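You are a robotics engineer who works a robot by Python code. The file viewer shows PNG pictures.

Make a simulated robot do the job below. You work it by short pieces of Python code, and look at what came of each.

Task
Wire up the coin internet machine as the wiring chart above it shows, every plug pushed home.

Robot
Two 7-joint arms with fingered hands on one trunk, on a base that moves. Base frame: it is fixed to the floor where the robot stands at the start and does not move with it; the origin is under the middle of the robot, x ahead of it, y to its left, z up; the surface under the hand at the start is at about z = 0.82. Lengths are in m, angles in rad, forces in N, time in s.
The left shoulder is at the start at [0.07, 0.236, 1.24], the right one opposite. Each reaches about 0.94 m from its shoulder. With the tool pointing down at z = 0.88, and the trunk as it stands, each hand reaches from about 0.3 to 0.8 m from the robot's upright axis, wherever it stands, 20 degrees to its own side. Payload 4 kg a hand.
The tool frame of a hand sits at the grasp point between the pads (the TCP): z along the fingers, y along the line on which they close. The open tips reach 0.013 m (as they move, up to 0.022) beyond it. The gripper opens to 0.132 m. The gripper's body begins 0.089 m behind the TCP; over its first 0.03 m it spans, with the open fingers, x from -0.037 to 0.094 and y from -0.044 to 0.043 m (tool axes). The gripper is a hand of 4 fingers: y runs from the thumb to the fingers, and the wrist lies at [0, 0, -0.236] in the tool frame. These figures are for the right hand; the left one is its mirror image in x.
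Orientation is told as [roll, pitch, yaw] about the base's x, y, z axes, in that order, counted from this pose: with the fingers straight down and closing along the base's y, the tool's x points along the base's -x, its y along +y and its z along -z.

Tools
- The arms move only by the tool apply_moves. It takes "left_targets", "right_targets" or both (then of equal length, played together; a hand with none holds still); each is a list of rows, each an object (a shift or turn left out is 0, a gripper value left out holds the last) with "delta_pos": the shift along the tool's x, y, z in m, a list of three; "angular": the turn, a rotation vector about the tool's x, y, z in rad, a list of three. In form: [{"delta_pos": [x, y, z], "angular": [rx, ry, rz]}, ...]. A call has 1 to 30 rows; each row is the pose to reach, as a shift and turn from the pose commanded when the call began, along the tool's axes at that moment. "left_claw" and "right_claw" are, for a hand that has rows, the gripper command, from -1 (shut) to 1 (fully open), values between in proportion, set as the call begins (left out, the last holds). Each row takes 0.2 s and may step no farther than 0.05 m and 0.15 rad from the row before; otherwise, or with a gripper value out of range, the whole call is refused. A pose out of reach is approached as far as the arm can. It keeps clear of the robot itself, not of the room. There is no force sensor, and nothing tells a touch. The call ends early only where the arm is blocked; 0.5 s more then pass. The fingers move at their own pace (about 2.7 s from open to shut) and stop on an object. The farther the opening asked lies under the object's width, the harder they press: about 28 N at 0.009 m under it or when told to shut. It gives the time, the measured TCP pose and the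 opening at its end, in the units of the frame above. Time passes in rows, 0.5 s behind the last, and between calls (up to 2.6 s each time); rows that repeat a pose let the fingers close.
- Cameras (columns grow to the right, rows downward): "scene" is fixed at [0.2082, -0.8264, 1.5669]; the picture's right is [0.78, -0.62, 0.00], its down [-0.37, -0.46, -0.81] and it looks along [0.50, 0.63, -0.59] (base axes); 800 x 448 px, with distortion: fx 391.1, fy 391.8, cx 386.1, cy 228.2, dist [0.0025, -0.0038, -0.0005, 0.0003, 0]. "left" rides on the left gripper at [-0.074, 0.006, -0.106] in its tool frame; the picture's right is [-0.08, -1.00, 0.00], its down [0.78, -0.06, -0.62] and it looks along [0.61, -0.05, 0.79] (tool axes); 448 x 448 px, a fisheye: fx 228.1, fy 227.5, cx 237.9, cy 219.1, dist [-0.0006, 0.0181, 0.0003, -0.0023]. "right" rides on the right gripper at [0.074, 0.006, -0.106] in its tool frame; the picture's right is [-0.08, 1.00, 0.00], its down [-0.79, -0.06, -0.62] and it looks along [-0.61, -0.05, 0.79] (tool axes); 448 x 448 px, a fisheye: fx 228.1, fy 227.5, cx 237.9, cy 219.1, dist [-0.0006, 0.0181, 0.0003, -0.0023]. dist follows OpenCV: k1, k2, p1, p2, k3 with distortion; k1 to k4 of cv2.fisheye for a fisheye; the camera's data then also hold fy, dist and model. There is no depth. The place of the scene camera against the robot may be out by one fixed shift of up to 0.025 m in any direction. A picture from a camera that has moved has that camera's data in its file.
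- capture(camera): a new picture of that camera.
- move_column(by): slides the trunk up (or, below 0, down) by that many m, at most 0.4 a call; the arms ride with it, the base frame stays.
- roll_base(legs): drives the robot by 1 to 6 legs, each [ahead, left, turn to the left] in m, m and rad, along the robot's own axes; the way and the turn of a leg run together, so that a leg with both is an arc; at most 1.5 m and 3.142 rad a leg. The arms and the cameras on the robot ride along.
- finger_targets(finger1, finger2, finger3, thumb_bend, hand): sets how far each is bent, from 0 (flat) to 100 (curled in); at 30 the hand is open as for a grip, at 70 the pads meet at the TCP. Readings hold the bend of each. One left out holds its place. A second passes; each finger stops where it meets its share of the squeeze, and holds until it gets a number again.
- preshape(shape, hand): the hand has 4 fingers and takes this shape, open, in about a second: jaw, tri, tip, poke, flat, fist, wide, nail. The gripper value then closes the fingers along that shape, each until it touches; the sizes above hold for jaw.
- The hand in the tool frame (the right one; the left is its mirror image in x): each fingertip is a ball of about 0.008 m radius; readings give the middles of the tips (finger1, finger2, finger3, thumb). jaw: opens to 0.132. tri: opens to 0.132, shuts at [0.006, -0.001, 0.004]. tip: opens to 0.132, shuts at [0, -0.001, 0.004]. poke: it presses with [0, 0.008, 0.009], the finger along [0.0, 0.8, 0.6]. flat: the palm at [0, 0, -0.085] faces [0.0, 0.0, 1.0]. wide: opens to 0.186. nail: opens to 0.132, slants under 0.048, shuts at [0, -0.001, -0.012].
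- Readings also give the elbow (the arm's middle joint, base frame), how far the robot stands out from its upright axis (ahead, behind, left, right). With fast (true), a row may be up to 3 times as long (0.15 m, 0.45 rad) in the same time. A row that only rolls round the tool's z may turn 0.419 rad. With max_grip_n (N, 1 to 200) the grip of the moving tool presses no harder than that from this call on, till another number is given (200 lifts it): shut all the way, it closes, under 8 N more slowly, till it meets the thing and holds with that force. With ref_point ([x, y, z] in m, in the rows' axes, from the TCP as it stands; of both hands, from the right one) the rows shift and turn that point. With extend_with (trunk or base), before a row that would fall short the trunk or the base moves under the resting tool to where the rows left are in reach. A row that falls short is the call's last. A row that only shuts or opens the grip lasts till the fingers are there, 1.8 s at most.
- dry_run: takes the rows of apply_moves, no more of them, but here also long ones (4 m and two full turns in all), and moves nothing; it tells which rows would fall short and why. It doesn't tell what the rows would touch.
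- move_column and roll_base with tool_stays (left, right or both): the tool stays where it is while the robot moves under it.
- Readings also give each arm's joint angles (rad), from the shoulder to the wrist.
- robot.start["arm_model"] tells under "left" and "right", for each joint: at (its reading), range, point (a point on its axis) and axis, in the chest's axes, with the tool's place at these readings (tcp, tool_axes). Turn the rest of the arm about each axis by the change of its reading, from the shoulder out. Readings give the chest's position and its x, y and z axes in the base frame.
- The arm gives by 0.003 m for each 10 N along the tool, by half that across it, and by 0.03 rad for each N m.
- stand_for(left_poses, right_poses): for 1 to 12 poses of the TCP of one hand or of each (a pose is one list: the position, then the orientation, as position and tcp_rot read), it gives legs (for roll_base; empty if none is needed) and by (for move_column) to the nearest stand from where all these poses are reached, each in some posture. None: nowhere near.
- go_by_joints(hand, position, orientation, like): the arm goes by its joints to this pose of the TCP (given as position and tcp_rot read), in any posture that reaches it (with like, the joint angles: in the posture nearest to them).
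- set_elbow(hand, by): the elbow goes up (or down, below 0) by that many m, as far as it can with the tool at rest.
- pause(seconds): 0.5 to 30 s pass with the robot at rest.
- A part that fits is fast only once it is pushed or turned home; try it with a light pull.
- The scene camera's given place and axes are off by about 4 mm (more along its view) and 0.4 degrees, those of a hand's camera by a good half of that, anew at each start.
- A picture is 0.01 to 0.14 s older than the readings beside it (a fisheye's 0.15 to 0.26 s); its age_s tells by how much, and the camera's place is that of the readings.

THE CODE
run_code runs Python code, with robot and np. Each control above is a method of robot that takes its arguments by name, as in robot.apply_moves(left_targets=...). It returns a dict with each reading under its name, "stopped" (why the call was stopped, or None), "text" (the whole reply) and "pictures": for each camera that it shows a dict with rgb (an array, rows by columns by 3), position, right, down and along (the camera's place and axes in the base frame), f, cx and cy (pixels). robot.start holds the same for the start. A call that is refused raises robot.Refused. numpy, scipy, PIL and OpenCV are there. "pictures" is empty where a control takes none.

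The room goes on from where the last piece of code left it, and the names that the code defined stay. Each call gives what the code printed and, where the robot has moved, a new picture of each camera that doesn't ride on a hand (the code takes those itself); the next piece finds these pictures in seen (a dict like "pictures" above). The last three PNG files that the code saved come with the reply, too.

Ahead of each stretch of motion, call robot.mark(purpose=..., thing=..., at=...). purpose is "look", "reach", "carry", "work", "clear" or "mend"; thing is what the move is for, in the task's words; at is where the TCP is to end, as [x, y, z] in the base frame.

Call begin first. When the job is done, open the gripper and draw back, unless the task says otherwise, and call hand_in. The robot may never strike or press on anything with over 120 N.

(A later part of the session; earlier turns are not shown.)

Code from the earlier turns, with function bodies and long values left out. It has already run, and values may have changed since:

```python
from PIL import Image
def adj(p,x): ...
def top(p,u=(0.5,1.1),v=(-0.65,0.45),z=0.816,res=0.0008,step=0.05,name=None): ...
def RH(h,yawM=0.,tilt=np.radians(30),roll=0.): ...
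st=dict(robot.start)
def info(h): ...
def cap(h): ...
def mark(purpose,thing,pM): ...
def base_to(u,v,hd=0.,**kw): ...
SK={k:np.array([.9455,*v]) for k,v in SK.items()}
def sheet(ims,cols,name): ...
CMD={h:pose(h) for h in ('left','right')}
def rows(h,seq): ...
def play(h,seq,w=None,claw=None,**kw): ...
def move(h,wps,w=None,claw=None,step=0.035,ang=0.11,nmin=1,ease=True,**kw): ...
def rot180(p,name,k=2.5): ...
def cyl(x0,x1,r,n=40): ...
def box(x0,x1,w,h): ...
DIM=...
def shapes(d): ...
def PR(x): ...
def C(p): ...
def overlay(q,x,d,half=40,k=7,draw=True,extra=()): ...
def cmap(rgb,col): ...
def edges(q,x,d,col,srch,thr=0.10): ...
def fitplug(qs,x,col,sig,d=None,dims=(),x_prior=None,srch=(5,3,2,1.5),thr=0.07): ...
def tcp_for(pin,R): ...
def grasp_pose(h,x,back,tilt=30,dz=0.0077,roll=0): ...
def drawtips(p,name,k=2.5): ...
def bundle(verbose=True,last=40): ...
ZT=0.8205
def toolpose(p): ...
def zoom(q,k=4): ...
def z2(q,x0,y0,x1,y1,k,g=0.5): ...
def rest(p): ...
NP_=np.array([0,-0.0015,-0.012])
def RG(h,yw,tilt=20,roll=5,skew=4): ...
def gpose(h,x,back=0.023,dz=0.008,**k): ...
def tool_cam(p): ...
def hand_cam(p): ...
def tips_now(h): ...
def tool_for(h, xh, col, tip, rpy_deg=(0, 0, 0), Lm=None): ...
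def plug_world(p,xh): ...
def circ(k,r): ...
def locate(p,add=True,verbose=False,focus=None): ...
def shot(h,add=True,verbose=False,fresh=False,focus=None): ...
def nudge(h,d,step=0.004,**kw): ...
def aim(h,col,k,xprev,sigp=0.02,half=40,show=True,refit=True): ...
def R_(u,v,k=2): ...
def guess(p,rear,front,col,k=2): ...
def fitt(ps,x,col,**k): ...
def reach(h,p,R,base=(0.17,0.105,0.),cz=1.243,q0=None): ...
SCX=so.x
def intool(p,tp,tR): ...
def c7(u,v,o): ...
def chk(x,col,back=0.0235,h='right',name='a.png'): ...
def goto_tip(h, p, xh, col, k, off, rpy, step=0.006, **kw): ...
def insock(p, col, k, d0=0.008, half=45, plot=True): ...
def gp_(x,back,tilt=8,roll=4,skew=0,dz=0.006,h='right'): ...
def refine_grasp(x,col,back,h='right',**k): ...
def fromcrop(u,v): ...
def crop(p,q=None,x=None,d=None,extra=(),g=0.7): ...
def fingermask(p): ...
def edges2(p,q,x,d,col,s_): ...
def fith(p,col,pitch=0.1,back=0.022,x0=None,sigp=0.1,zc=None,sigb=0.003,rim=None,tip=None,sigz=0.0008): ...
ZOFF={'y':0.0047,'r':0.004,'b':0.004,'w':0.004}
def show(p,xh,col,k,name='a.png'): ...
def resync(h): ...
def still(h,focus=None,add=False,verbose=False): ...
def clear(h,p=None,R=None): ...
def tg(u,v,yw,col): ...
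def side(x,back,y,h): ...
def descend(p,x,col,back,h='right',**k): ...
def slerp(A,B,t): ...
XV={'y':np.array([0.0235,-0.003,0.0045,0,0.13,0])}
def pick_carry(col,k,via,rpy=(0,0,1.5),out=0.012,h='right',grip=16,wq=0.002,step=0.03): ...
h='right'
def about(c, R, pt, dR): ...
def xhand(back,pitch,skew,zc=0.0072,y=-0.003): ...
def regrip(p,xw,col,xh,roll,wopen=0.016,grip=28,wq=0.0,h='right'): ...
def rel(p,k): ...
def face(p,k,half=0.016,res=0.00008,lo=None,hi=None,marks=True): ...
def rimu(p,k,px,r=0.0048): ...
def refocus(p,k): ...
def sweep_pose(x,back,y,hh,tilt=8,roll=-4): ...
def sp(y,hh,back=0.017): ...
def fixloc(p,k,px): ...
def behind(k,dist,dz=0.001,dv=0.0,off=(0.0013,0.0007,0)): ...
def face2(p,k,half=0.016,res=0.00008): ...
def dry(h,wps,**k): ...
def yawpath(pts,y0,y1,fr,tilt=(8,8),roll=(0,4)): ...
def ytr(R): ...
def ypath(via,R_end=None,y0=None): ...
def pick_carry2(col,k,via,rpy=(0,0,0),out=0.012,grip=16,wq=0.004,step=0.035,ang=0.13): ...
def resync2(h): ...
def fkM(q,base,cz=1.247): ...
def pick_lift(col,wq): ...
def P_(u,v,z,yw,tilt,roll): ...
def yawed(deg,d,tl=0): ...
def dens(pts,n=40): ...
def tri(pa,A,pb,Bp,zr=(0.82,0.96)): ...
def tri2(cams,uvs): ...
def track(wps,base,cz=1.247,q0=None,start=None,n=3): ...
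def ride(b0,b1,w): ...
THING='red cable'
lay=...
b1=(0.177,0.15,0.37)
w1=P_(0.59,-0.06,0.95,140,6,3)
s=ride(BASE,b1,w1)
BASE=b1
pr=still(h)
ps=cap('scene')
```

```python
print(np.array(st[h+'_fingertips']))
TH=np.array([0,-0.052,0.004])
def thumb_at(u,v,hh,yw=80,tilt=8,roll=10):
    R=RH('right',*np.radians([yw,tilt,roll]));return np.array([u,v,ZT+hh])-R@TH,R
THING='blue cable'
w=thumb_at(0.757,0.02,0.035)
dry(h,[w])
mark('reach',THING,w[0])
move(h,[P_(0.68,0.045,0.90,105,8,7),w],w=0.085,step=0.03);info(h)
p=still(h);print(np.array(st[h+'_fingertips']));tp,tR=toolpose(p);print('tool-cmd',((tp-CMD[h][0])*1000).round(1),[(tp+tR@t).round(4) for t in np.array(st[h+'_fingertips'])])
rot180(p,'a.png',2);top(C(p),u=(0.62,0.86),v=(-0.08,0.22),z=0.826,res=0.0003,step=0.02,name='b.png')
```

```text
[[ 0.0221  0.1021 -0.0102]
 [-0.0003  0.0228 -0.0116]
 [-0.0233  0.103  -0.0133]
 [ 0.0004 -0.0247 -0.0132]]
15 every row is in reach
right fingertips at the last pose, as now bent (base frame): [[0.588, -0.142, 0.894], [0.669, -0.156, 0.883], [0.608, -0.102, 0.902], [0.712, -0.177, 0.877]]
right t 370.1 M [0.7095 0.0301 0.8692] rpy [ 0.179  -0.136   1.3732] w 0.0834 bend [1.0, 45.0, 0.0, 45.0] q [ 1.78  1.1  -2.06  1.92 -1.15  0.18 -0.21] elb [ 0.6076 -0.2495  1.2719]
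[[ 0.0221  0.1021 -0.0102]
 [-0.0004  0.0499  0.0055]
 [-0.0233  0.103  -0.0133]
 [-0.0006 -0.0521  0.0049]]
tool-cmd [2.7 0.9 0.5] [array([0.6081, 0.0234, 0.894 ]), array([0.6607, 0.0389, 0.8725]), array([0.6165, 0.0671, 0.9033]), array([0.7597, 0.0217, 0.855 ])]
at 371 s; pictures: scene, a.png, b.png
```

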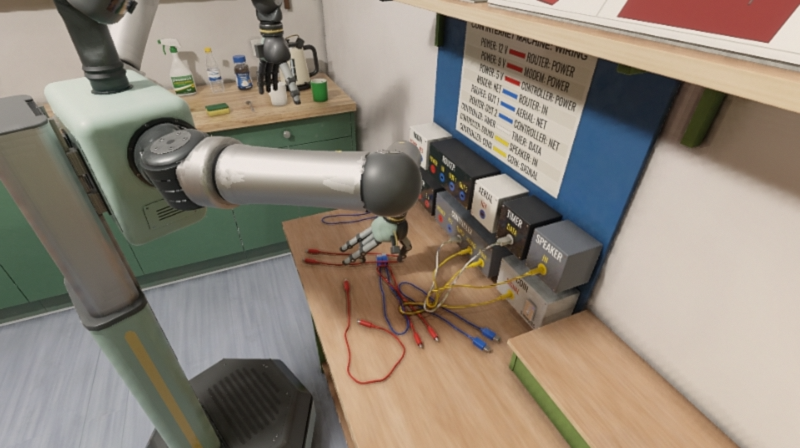

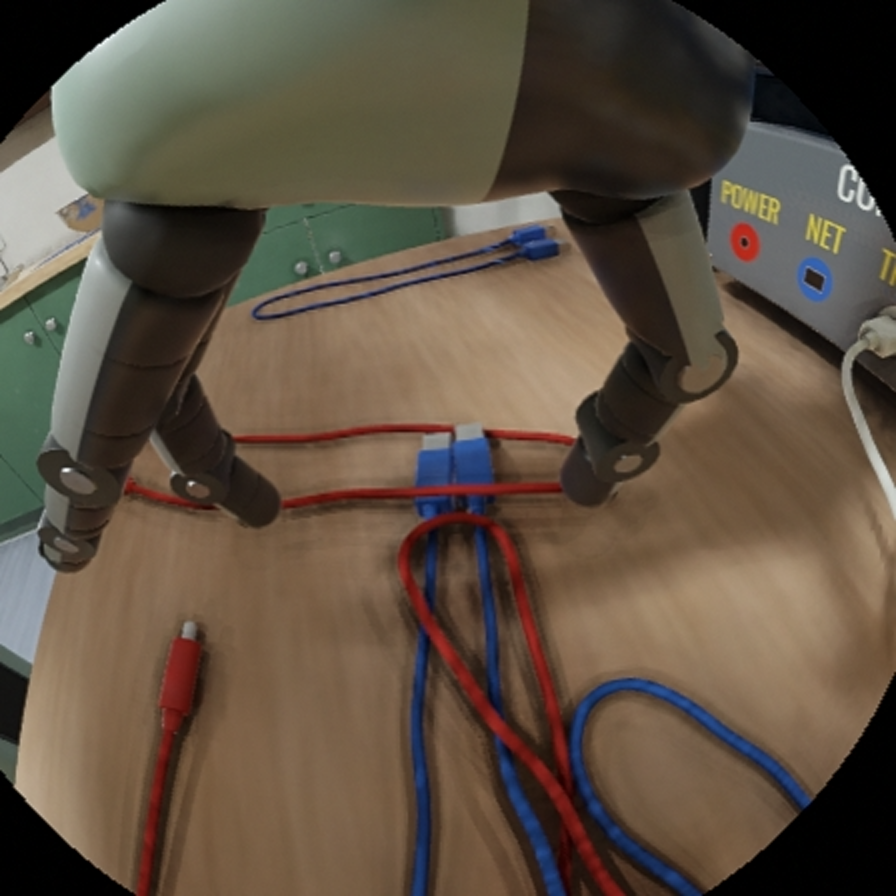

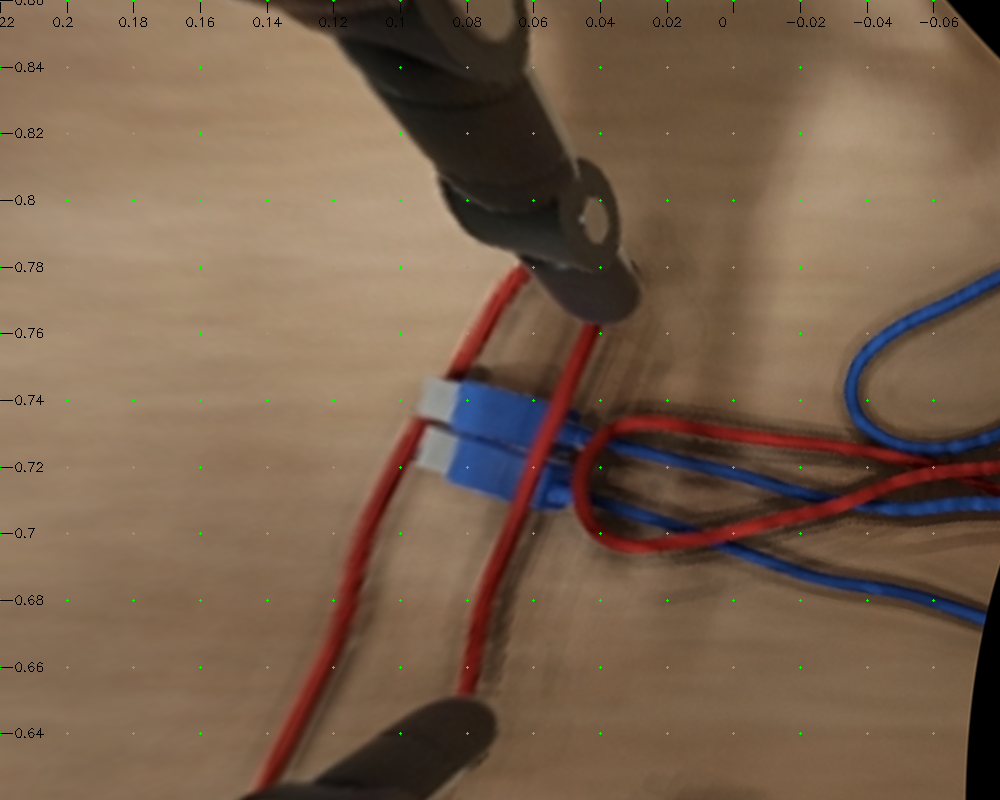

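```python
o_=np.array([0.002,0.001])
def th(u,v,hh,**k): return thumb_at(u-o_[0],v-o_[1],hh,**k)
mark('work','red cable',th(0.758,0.165,0.0095)[0])
move(h,[th(0.760,0.022,0.0125),th(0.7605,0.05,0.0095),th(0.7605,0.10,0.0092),th(0.758,0.165,0.0092)],step=0.018)
mark('reach','blue cable',th(0.716,0.02,0.03)[0])
move(h,[th(0.757,0.155,0.035),th(0.735,0.08,0.045),th(0.716,0.02,0.03)],step=0.03)
p=still(h);tp,tR=toolpose(p);print('tool-cmd',((tp-CMD[h][0])*1000).round(1),[(tp+tR@t).round(4) for t in np.array(st[h+'_fingertips'])])
rot180(p,'a.png',2);top(C(p),u=(0.62,0.86),v=(-0.08,0.22),z=0.826,res=0.0003,step=0.02,name='b.png')
```

```text
tool-cmd [0.2 0.6 1.6] [array([0.5626, 0.0221, 0.89  ]), array([0.6153, 0.0377, 0.8685]), array([0.571 , 0.0658, 0.8993]), array([0.7143, 0.0203, 0.8512])]
at 376 s; pictures: scene, a.png, b.png
```

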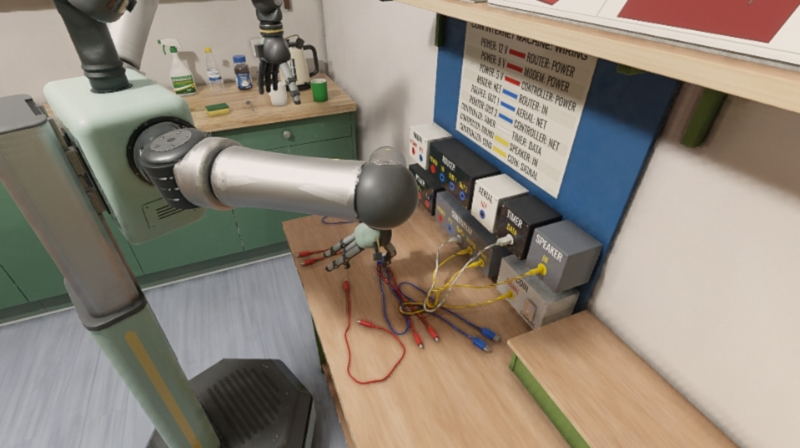

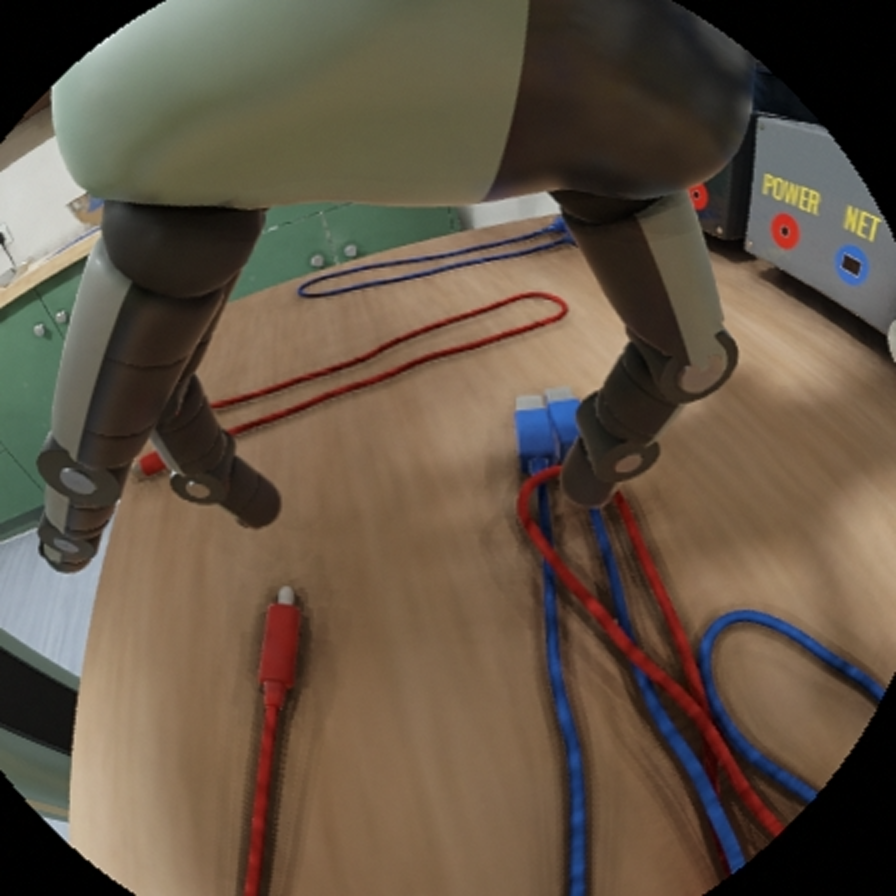

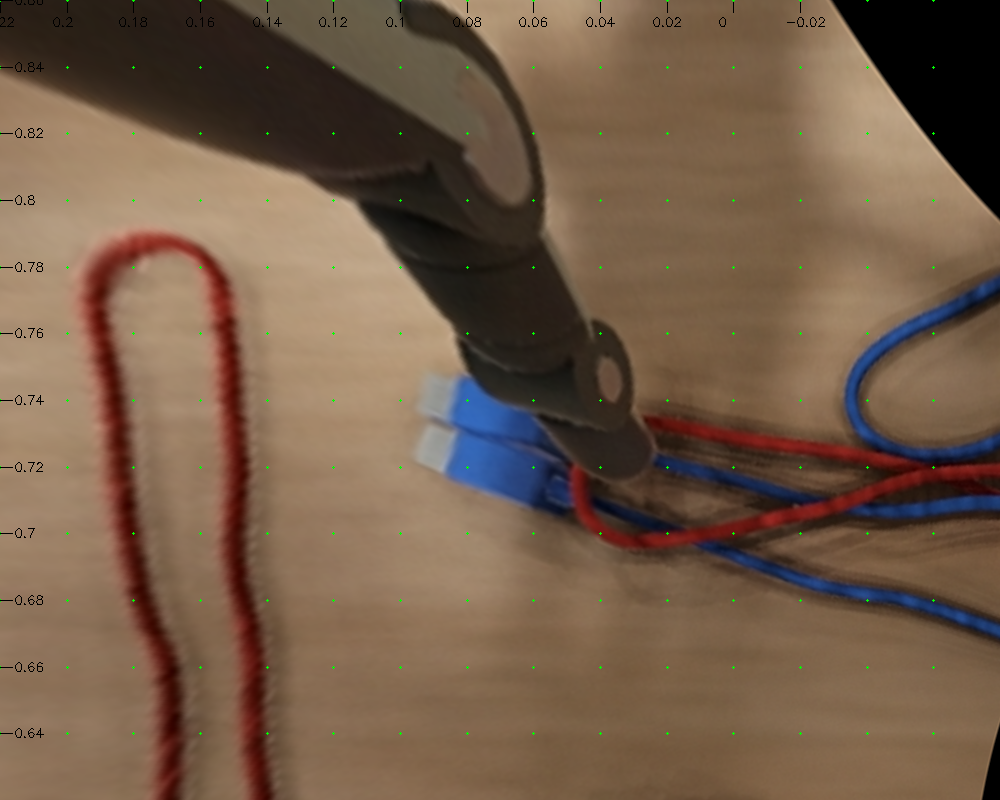

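```python
xn=fitt([p],tg(0.7215,0.0855,75,'b'),'b');print(xn,np.degrees(xn[5]))
o_=np.array([0.0005,0.0007])
mark('work','blue cable',th(0.79,0.02,0.0095)[0])
move(h,[th(0.7135,0.027,0.0125),th(0.717,0.027,0.0088),th(0.75,0.025,0.0088),th(0.787,0.02,0.009)],step=0.014)
p=still(h);tp,tR=toolpose(p);print('tool-cmd',((tp-CMD[h][0])*1000).round(1),[(tp+tR@t).round(4) for t in np.array(st[h+'_fingertips'])])
rot180(p,'a.png',2);top(C(p),u=(0.62,0.86),v=(-0.08,0.22),z=0.826,res=0.0003,step=0.02,name='b.png')
```

```text
fit [ 0.7212  0.0775  0.8266 -0.0092 -0.0001  1.2371] sd [0.0002 0.0004 0.0003 0.0087 0.005  0.0096] n [87] {}
[ 0.7212  0.0775  0.8266 -0.0092 -0.0001  1.2371] 70.87921084669101
tool-cmd [0.1 0.7 1.5] [array([0.6347, 0.0223, 0.8681]), array([0.6876, 0.038 , 0.847 ]), array([0.6431, 0.0661, 0.8775]), array([0.7869, 0.0202, 0.8321])]
at 378 s; pictures: scene, a.png, b.png
```

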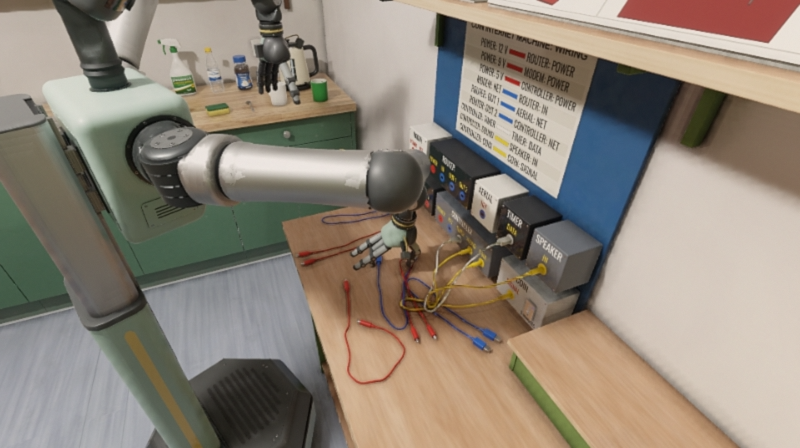

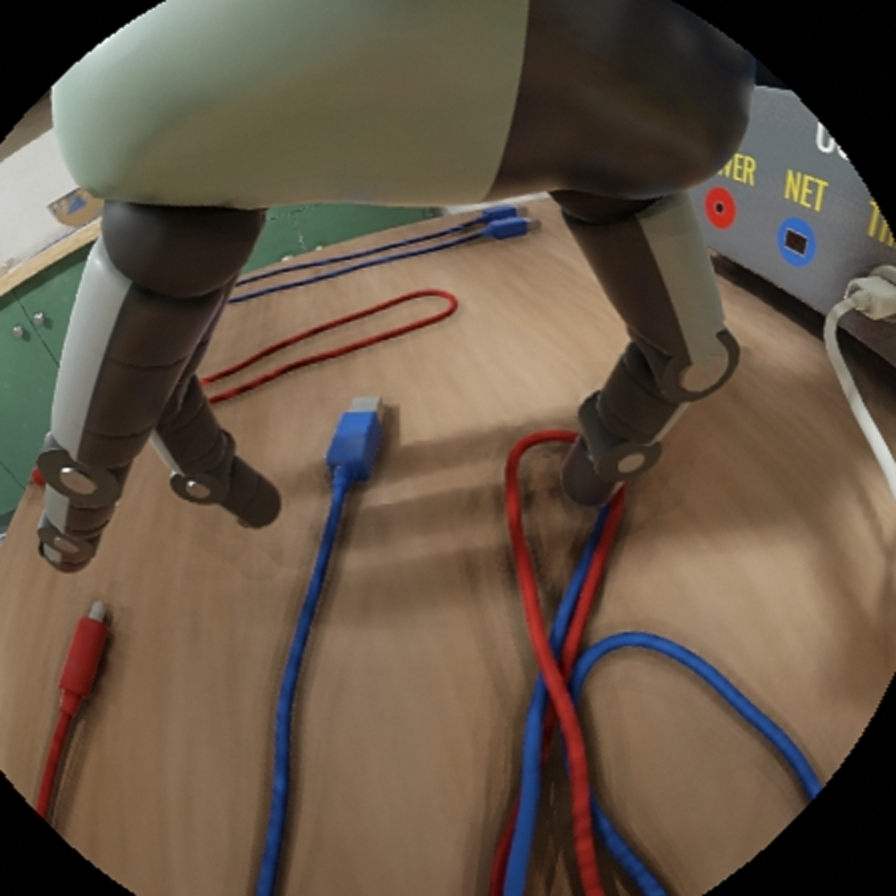

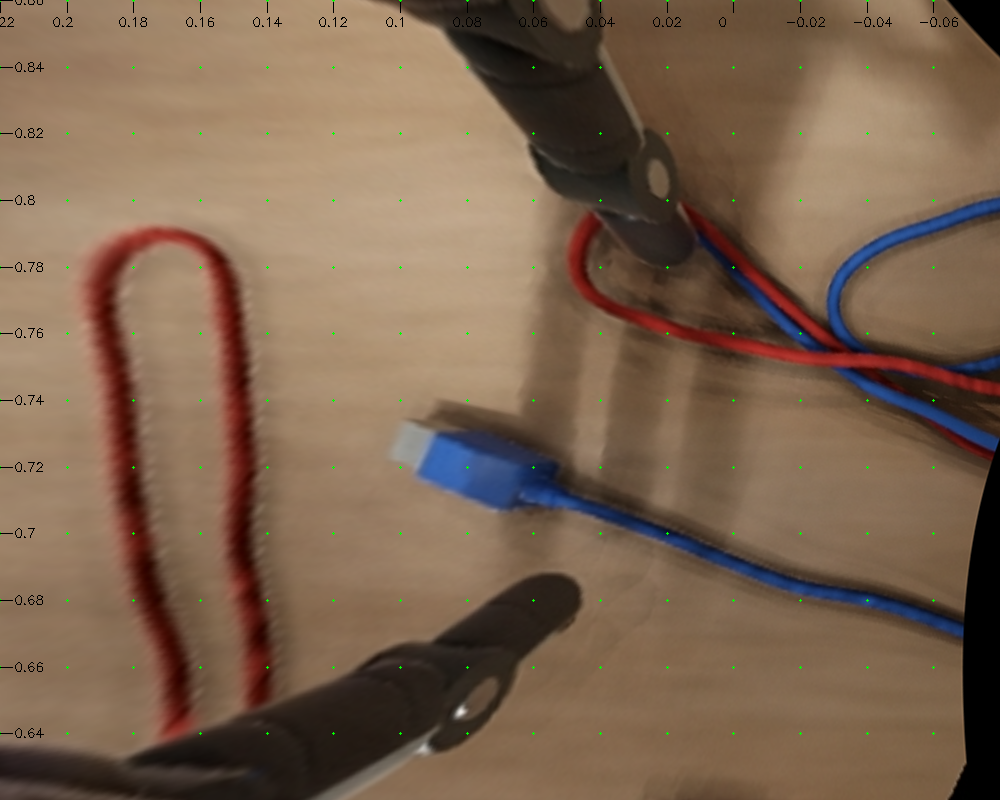

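```python
ims=[overlay(C(p),xn+[0.003,0.01,0,0,0,0],DIM['b'],half=35,k=7,draw=False)]
for r0 in (0,-25,25,90):
    x0=np.array([0.7245,0.088,ZT+0.007,np.radians(r0),0,np.radians(72)])
    x=fitplug([C(p)],x0,'b',[.004,.004,.001,0.4,.05,.2])[0];print(r0,x[:3],np.degrees(x[3:]))
    ims.append(overlay(C(p),x,DIM['b'],half=35,k=7))
sheet(ims,3,'a.png')
```

```text
fit [0.7241 0.0858 0.8248 0.0112 0.0139 1.1866] sd [0.0002 0.0009 0.0006 0.027  0.0211 0.0141] n [102] {}
0 [0.7241 0.0858 0.8248] [ 0.6416  0.7949 67.9889]
fit [0.7241 0.0859 0.8248 0.0043 0.0104 1.1874] sd [0.0002 0.0009 0.0006 0.0272 0.0212 0.0144] n [102] {}
-25 [0.7241 0.0859 0.8248] [ 0.2491  0.5981 68.0348]
fit [0.7241 0.0858 0.8249 0.0132 0.0135 1.187 ] sd [0.0002 0.0009 0.0006 0.027  0.0212 0.0142] n [102] {}
25 [0.7241 0.0858 0.8249] [ 0.7576  0.7761 68.0095]
fit [0.7243 0.0814 0.8272 1.5767 0.0204 1.1636] sd [0.0002 0.001  0.0007 0.022  0.0229 0.015 ] n [101] {}
90 [0.7243 0.0814 0.8272] [90.3377  1.1704 66.6669]
at 378 s; pictures: a.png
```

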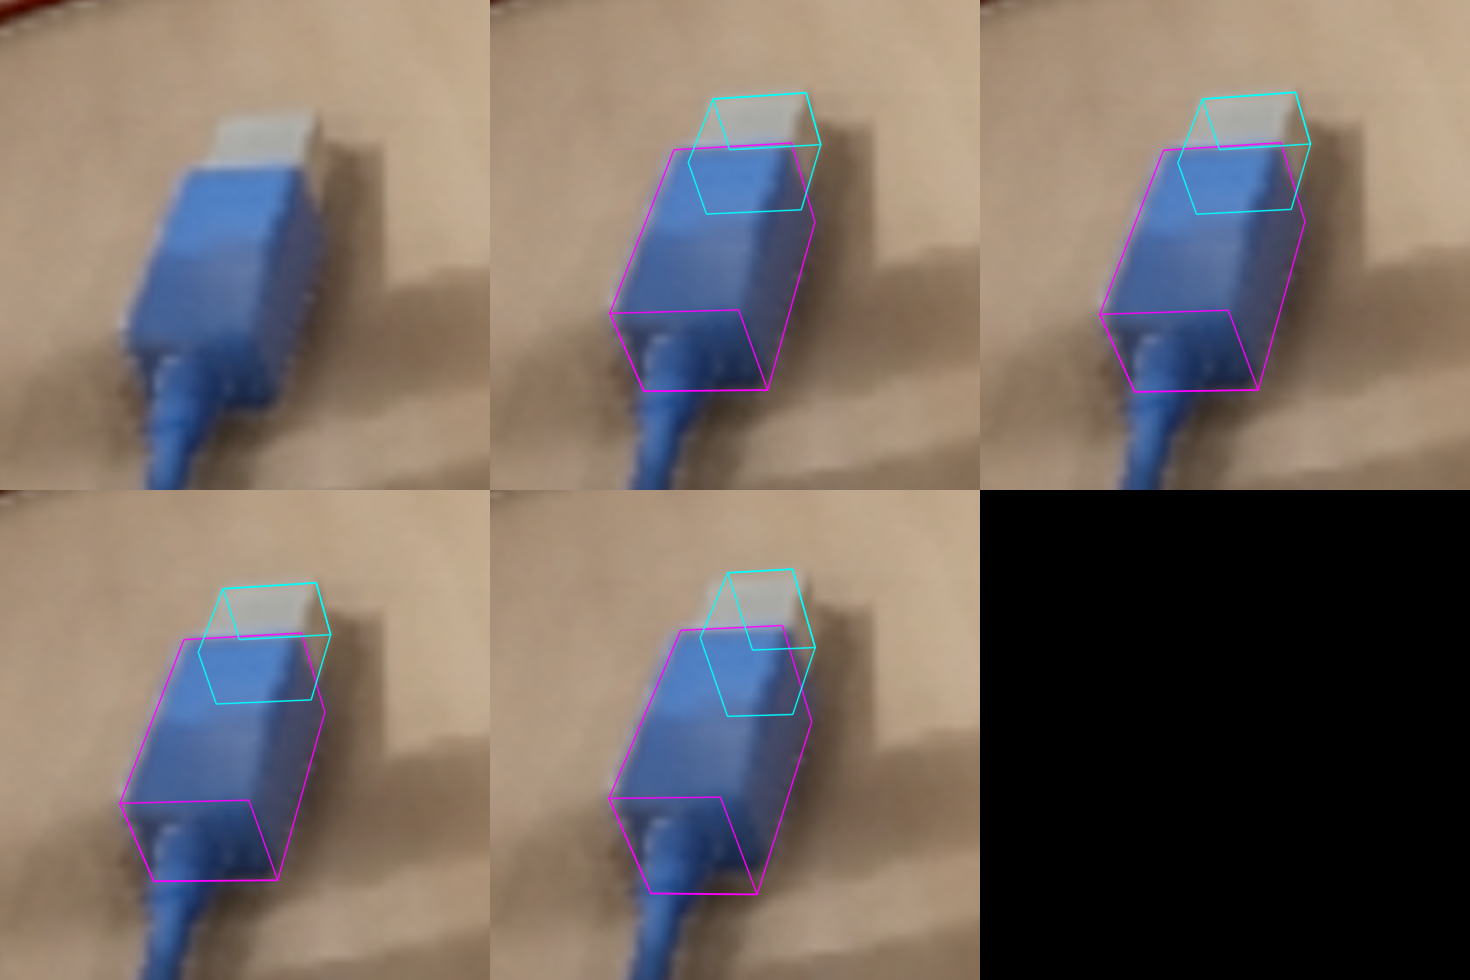

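```python
x=fitt([p],np.array([0.7241,0.0845,ZT+0.006,0,0,np.radians(68)]),'b')
BK=0.0243
g,Rg=gp_(x,BK);print(g)
mark('reach',THING,g)
c0=CMD[h][0].copy()
move(h,[(c0+[-0.002,0.003,0.02],None)],step=0.012,ease=False)
move(h,[(g+[0.003,0,0.028],Rg),(g+[0,0,0.02],Rg)],step=0.008,w=0.024,nmin=6)
p=still(h);info(h);x=fitt([p],x,'b');tp,tR=toolpose(p);print('tool-cmd',((tp-CMD[h][0])*1000).round(1))
rot180(p,'a.png',2);Image.fromarray(overlay(C(p),x,DIM['b'],half=35,k=7)).save('b.png')
```

```text
fit [0.7241 0.0841 0.8264 0.0021 0.0013 1.2002] sd [0.0002 0.0004 0.0003 0.0093 0.0049 0.0105] n [104] {}
[0.7137 0.0639 0.8148]
right t 381.9 M [0.7141 0.0649 0.8347] rpy [ 0.072  -0.136   1.1942] w 0.0236 bend [3.0, 69.0, 5.0, 51.0] q [ 1.68  1.03 -2.05  1.96 -1.05 -0.04  0.07] elb [ 0.6218 -0.2293  1.2531]
fit [0.7237 0.0839 0.8268 0.0006 0.0033 1.1728] sd [0.0002 0.0003 0.0003 0.0087 0.0049 0.006 ] n [121] {}
tool-cmd [ 1.1 -0.   0.3]
at 382 s; pictures: scene, a.png, b.png
```

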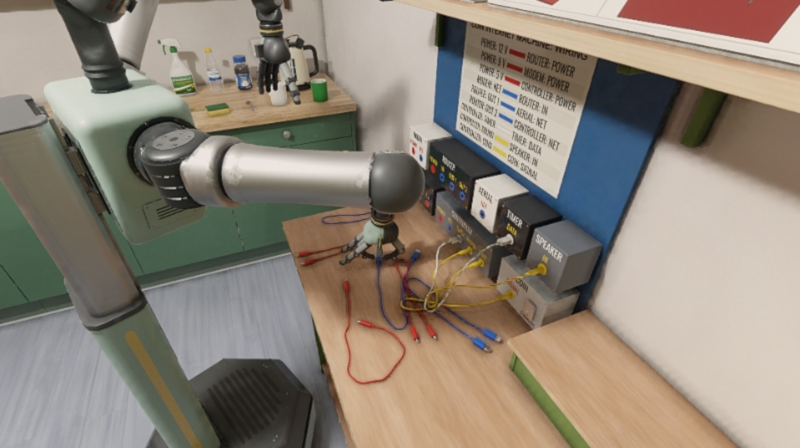

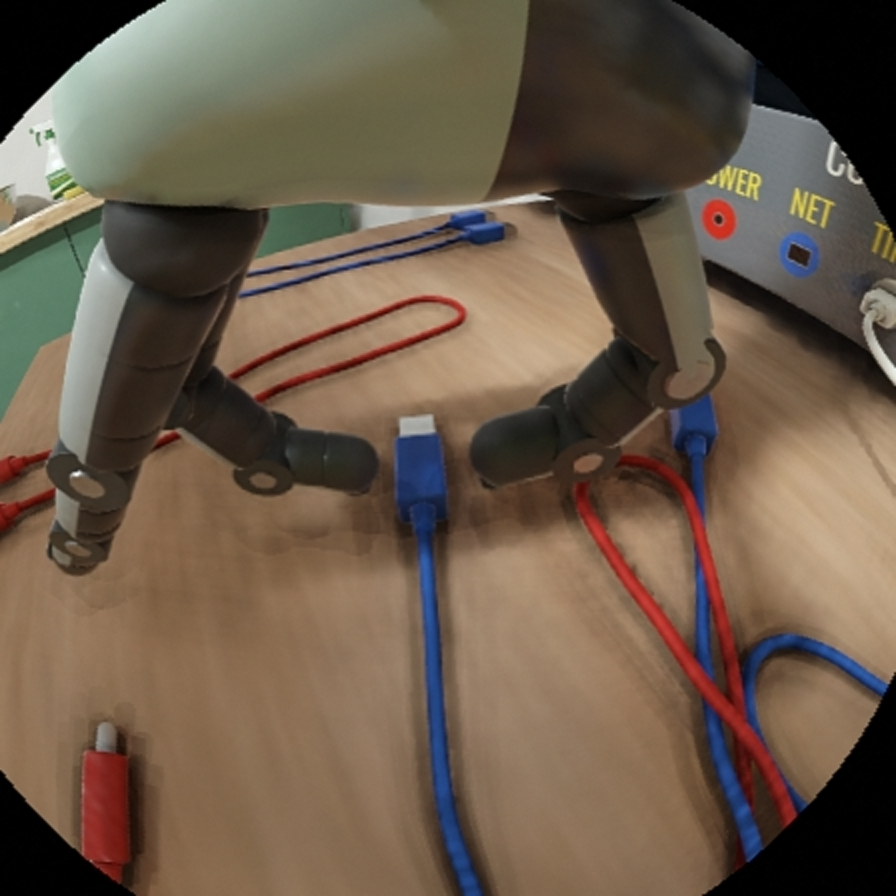

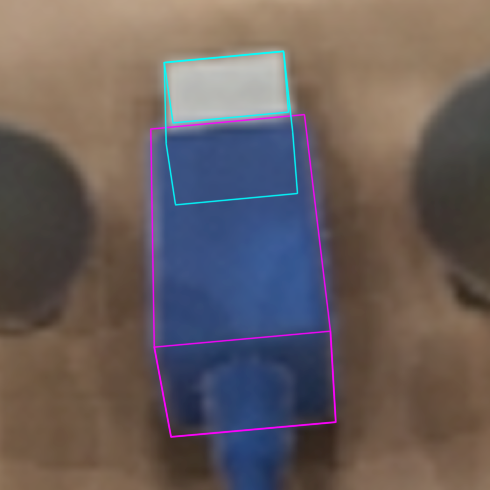

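```python
xn=x.copy()
xg=guess(p,(695,440),(692,395),'b');print(xg,np.degrees(xg[5]))
ps=cap('scene');sc=adj(ps,SCX)
top(C(p),u=(0.68,0.92),v=(-0.08,0.22),z=0.826,res=0.0004,step=0.02,name='b.png')
top(sc,u=(0.48,0.98),v=(-0.4,0.42),name='t.png')
```

```text
[0.8324 0.0556 0.8265 0.     0.     0.7055] 40.41983052824729
at 382 s; pictures: b.png, t.png
```

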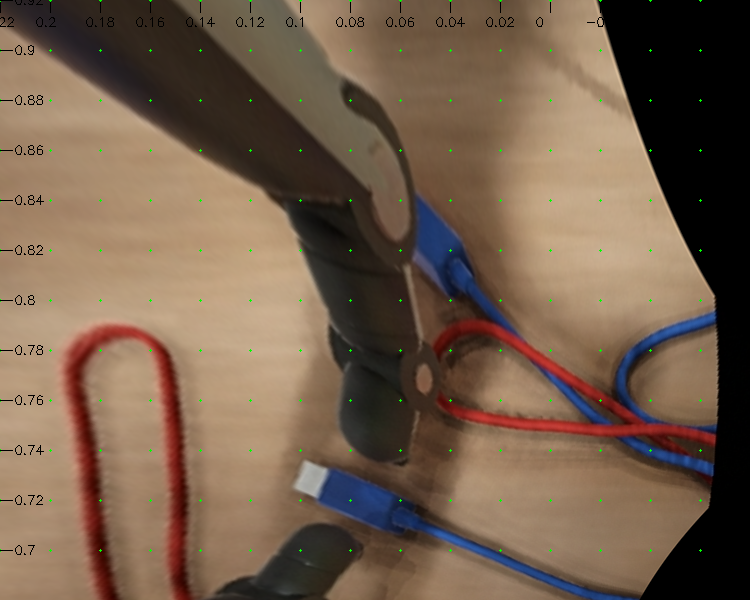

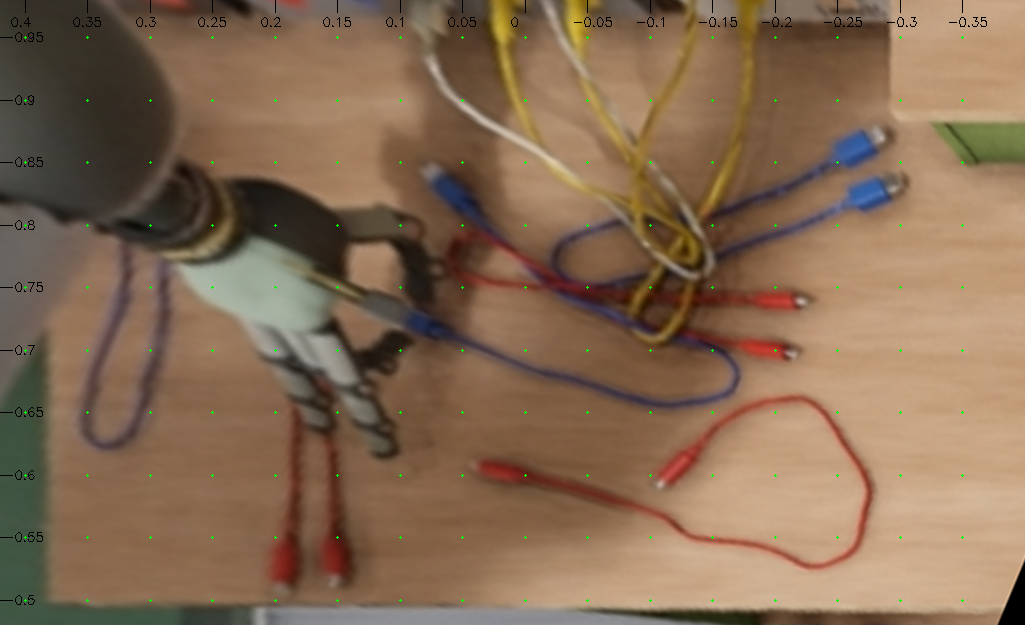

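```python
x=xg.copy();x[5]=np.radians(42)
g,Rg=gp_(x,BK);print(g)
mark('reach',THING,g)
c0=CMD[h][0].copy()
move(h,[((c0+g)/2+[0,0,0.022],slerp(CMD[h][1],Rg,0.5)),(g+[0,0,0.02],Rg)],step=0.025)
p=still(h);info(h);x=fitt([p],x,'b');tp,tR=toolpose(p);print('tool-cmd',((tp-CMD[h][0])*1000).round(1))
rot180(p,'a.png',2);Image.fromarray(overlay(C(p),x,DIM['b'],half=35,k=7)).save('b.png')
```

```text
[0.814  0.0422 0.8148]
right t 384.1 M [0.8145 0.0442 0.8363] rpy [ 0.071  -0.145   0.7262] w 0.0238 bend [1.0, 69.0, 2.0, 51.0] q [ 1.65  0.98 -2.01  1.66 -1.03  0.03  0.32] elb [ 0.6331 -0.2112  1.2482]
fit [ 0.8294  0.0553  0.8267 -0.003   0.0024  0.7519] sd [0.0002 0.0002 0.0002 0.0086 0.0049 0.0058] n [128] {}
tool-cmd [1.  1.1 0.7]
at 384 s; pictures: scene, a.png, b.png
```

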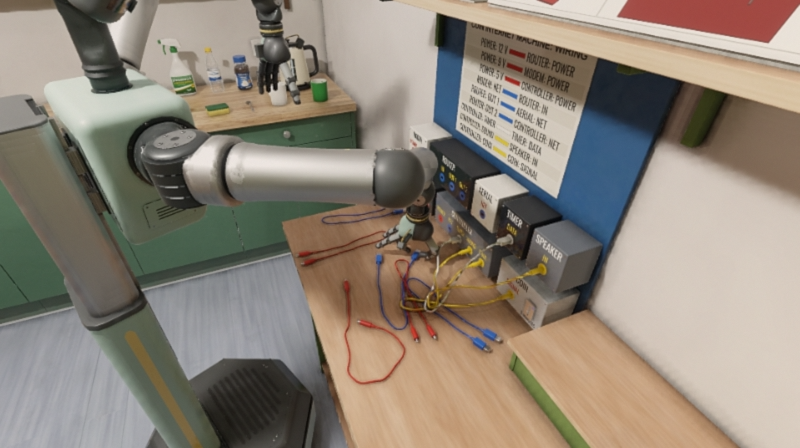

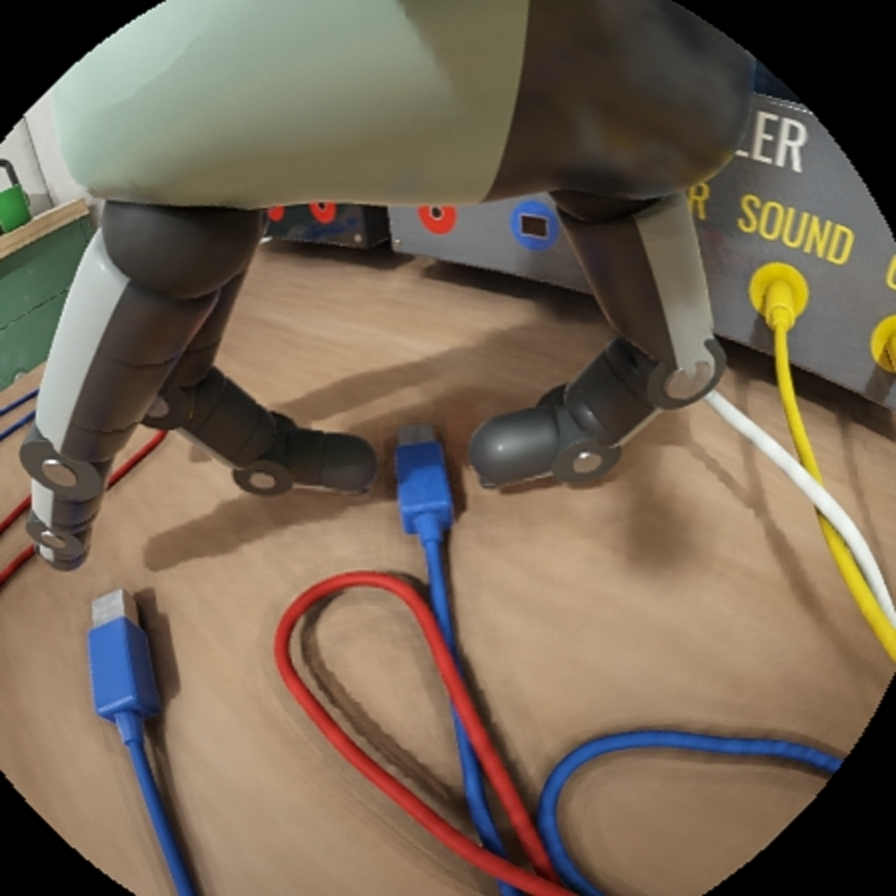

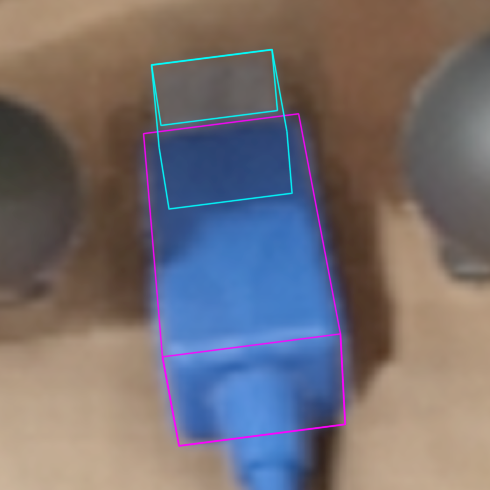

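```python
p,x=descend(p,x,'b',0.0245,roll=3)
```

```text
fit [ 0.8294  0.0553  0.8267 -0.0028  0.0026  0.752 ] sd [0.0002 0.0002 0.0002 0.0086 0.0049 0.0058] n [127] {}
tool-cmd mm [1.  1.1 0.7]
fit [0.8294 0.0562 0.8267 0.0003 0.0034 0.7548] sd [0.0002 0.0002 0.0002 0.0083 0.0048 0.0058] n [129] {}
tool-cmd mm [0.5 0.9 4.3] tips h [0.0154, 0.0103, 0.0194, 0.0103] pinch-plug (plug axes) mm [-1.2 -0.5  4. ]
at 386 s; pictures: scene, a.png
```

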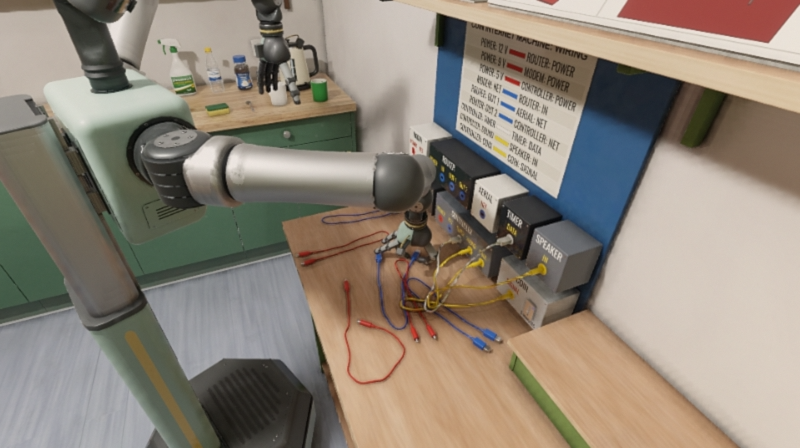

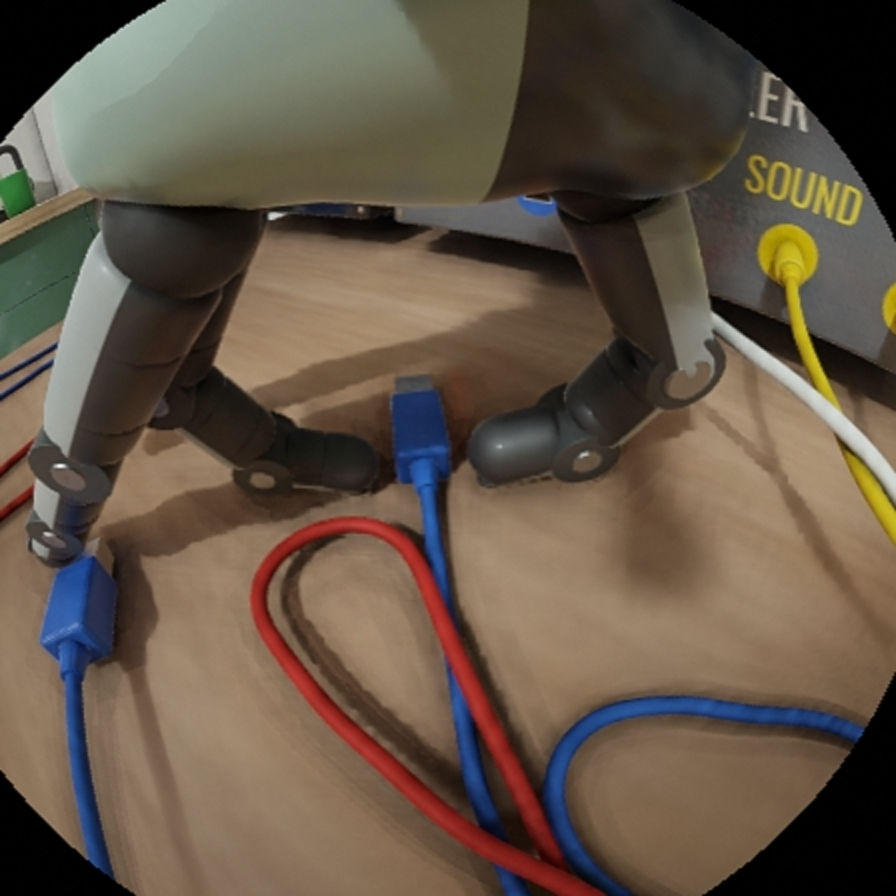

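```python
c0=CMD[h][0].copy();ax=PR(x)[:,0]
move(h,[(c0+ax*0.0015+[0,0,0.004],None),(c0+ax*0.0018+[0,0,0.0008],None)],step=0.004,ease=False)
p=still(h);tp,tR=toolpose(p);x=fitt([p],x,'b');c=x[:3]+PR(x)@[-0.0245,0,0];print((PR(x).T@(tp+tR@NP_-c)*1000).round(1),((tp-CMD[h][0])*1000).round(1))
XV['b']=xhand(0.0243,8,0,zc=0.0075);XV['b'][3]=-np.radians(3);print(XV['b'],ZOFF)
pt,Rt=tool_for(h,XV['b'],'b',SK['cNET']-[0.012,0,0],(0,0,4));print(pt,ytr(Rt));dry(h,[(CMD[h][0]+[0,0,0.016],None),(pt,Rt)])
```

```text
fit [0.8288 0.0554 0.8263 0.0007 0.003  0.7522] sd [0.0002 0.0002 0.0002 0.0083 0.0048 0.0056] n [136] {}
[ 1.2 -0.6  3. ] [0.3 0.4 2.1]
[ 0.0241 -0.003   0.0041 -0.0524  0.1396  0.    ] {'y': 0.0047, 'r': 0.004, 'b': 0.004, 'w': 0.004}
[0.8945 0.0719 0.8653] [4. 8. 3.]
8 every row is in reach
right fingertips at the last pose, as now bent (base frame): [[0.877, -0.066, 0.882], [0.883, -0.153, 0.877], [0.922, -0.077, 0.886], [0.874, -0.193, 0.877]]
at 387 s; pictures: scene
```

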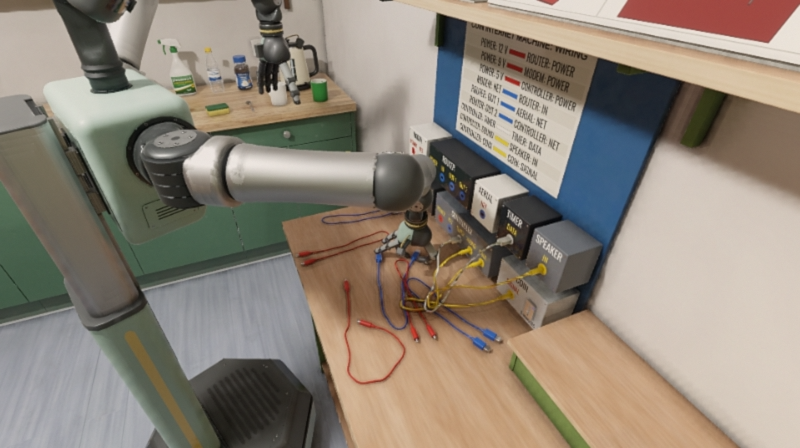

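```python
XV['b']=xhand(0.0236,8,0,zc=0.0075);XV['b'][3]=-np.radians(3)
k='cNET'
p=pick_carry2('b',k,[(0.835,0.068,0.858,26),(0.868,0.075,0.869,10)],rpy=(0,0,4),step=0.02,ang=0.1)
xh=fith(p,'b',pitch=0.14,back=0.0236,x0=XV['b']);e=show(p,xh,'b',k);print(clear(h))
```

```text
shut 0.0131
lifted 0.0102
right t 391.6 M [0.8952 0.0727 0.8653] rpy [ 0.05   -0.135   0.0602] w 0.0099 bend [26.0, 73.0, 26.0, 55.0] q [ 1.63  0.77 -1.91  1.35 -1.16  0.03  0.91] elb [ 0.6608 -0.1465  1.2531]
rings [('cPOW', 43, 0.0121)] n [ 0.0001 -0.0007  0.     -0.0005 -0.0001 -0.0008]
in hand [ 0.0229 -0.0022  0.0049] deg [-3.5  9.7  1. ] sd deg [1.2 0.8 0.6] back 0.0232 z at pinch 0.0088 (0.0085) n 86
tip-socket mm [-11.8   0.4   0.3] plug deg [-0.8  1.8  4.9] tool-cmd mm [1.9 0.  0.1]
[67.5 42.  22.6 40.3]
at 392 s; pictures: scene, b.png, a.png
```

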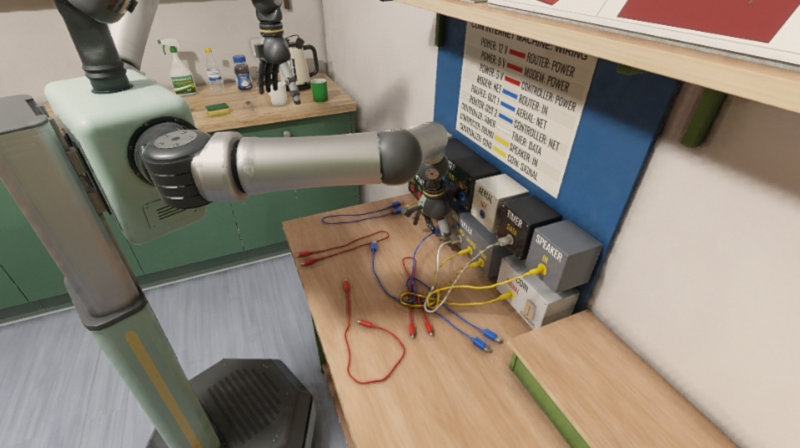

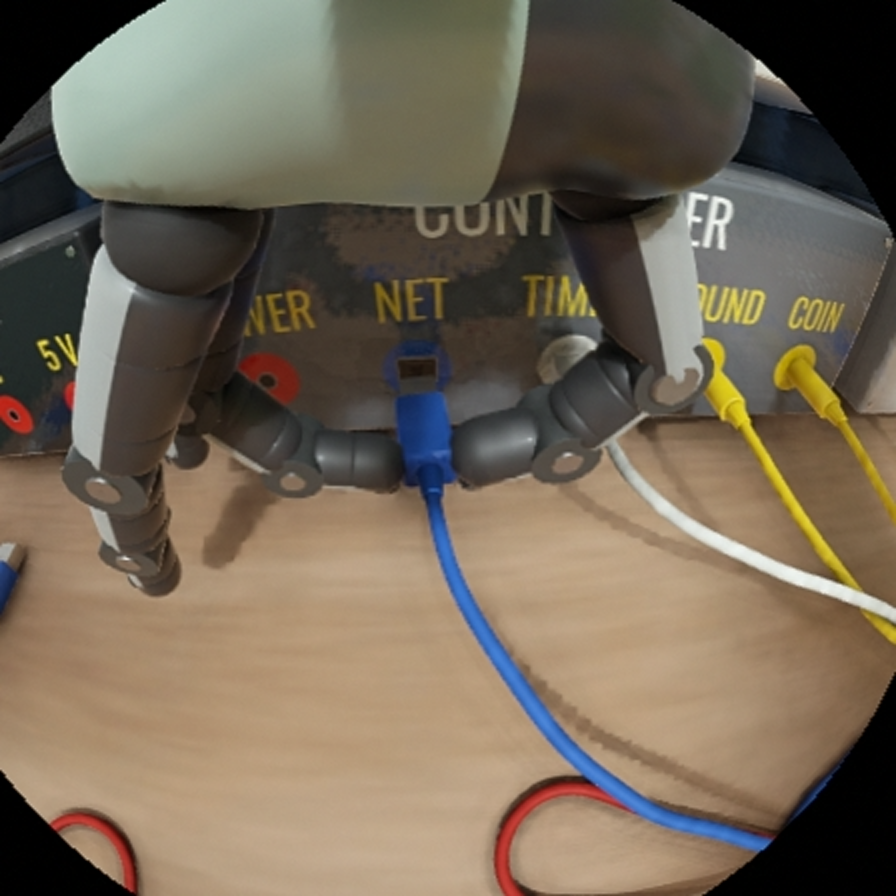

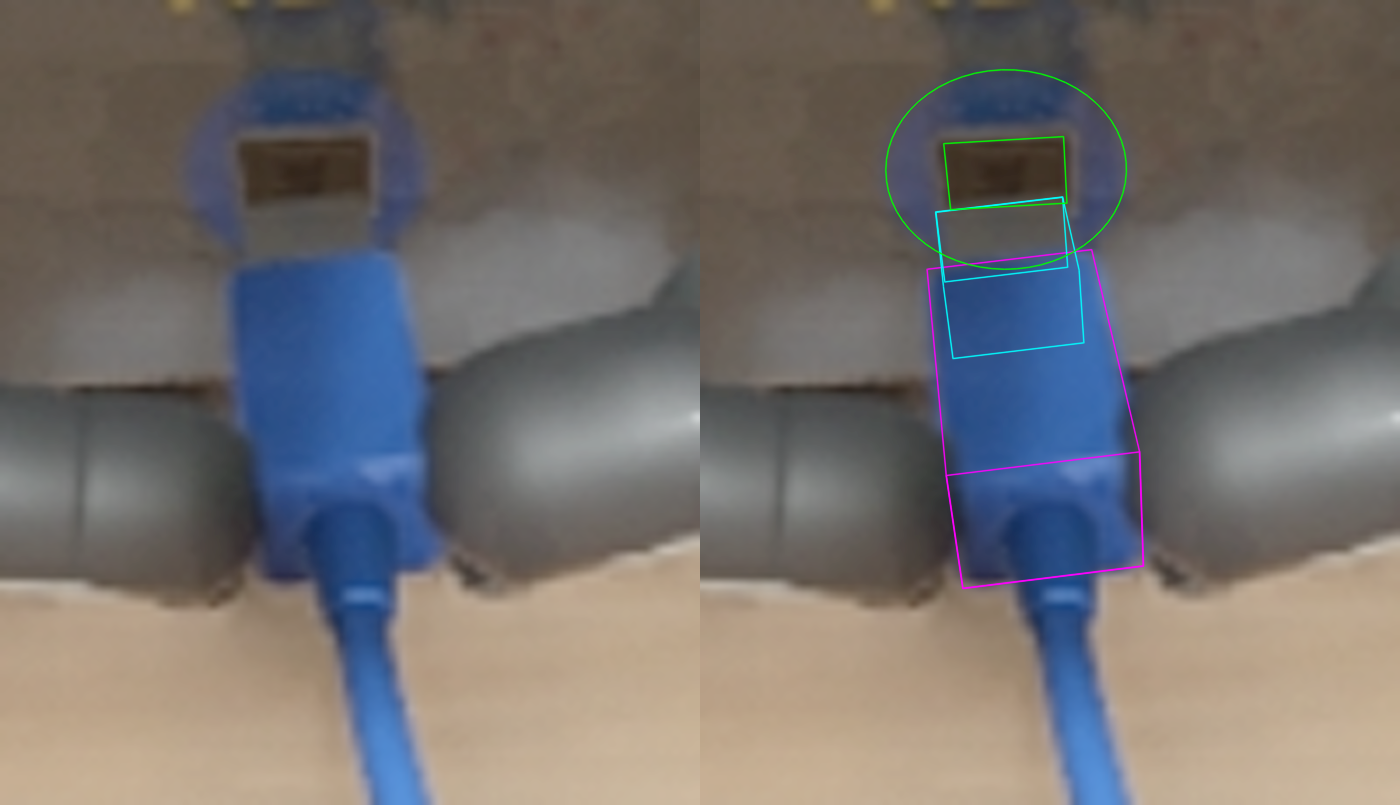

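```python
xh[1]-=0.0003;xh[5]-=np.radians(0.5)
mark('work',THING,SK[k]-[0.024,0,0.008])
goto_tip(h,p,xh,'b',k,[-0.002,0,0],(0,0,3.5))
p=still(h,k,verbose=True);xh=fith(p,'b',pitch=xh[4],back=0.0232,x0=xh);e=show(p,xh,'b',k);print(clear(h))
```

```text
rings [] n [0. 0. 0. 0. 0. 0.]
in hand [ 0.0227 -0.0024  0.0049] deg [-4.   9.9  0.2] sd deg [1.2 0.8 0.7] back 0.0230 z at pinch 0.0089 (0.0085) n 88
tip-socket mm [-2.4 -0.3  0.6] plug deg [ 0.  -0.   3.3] tool-cmd mm [ 1.6 -0.4  0.6]
[56.1 32.2 11.4 31. ]
at 394 s; pictures: scene, a.png
```

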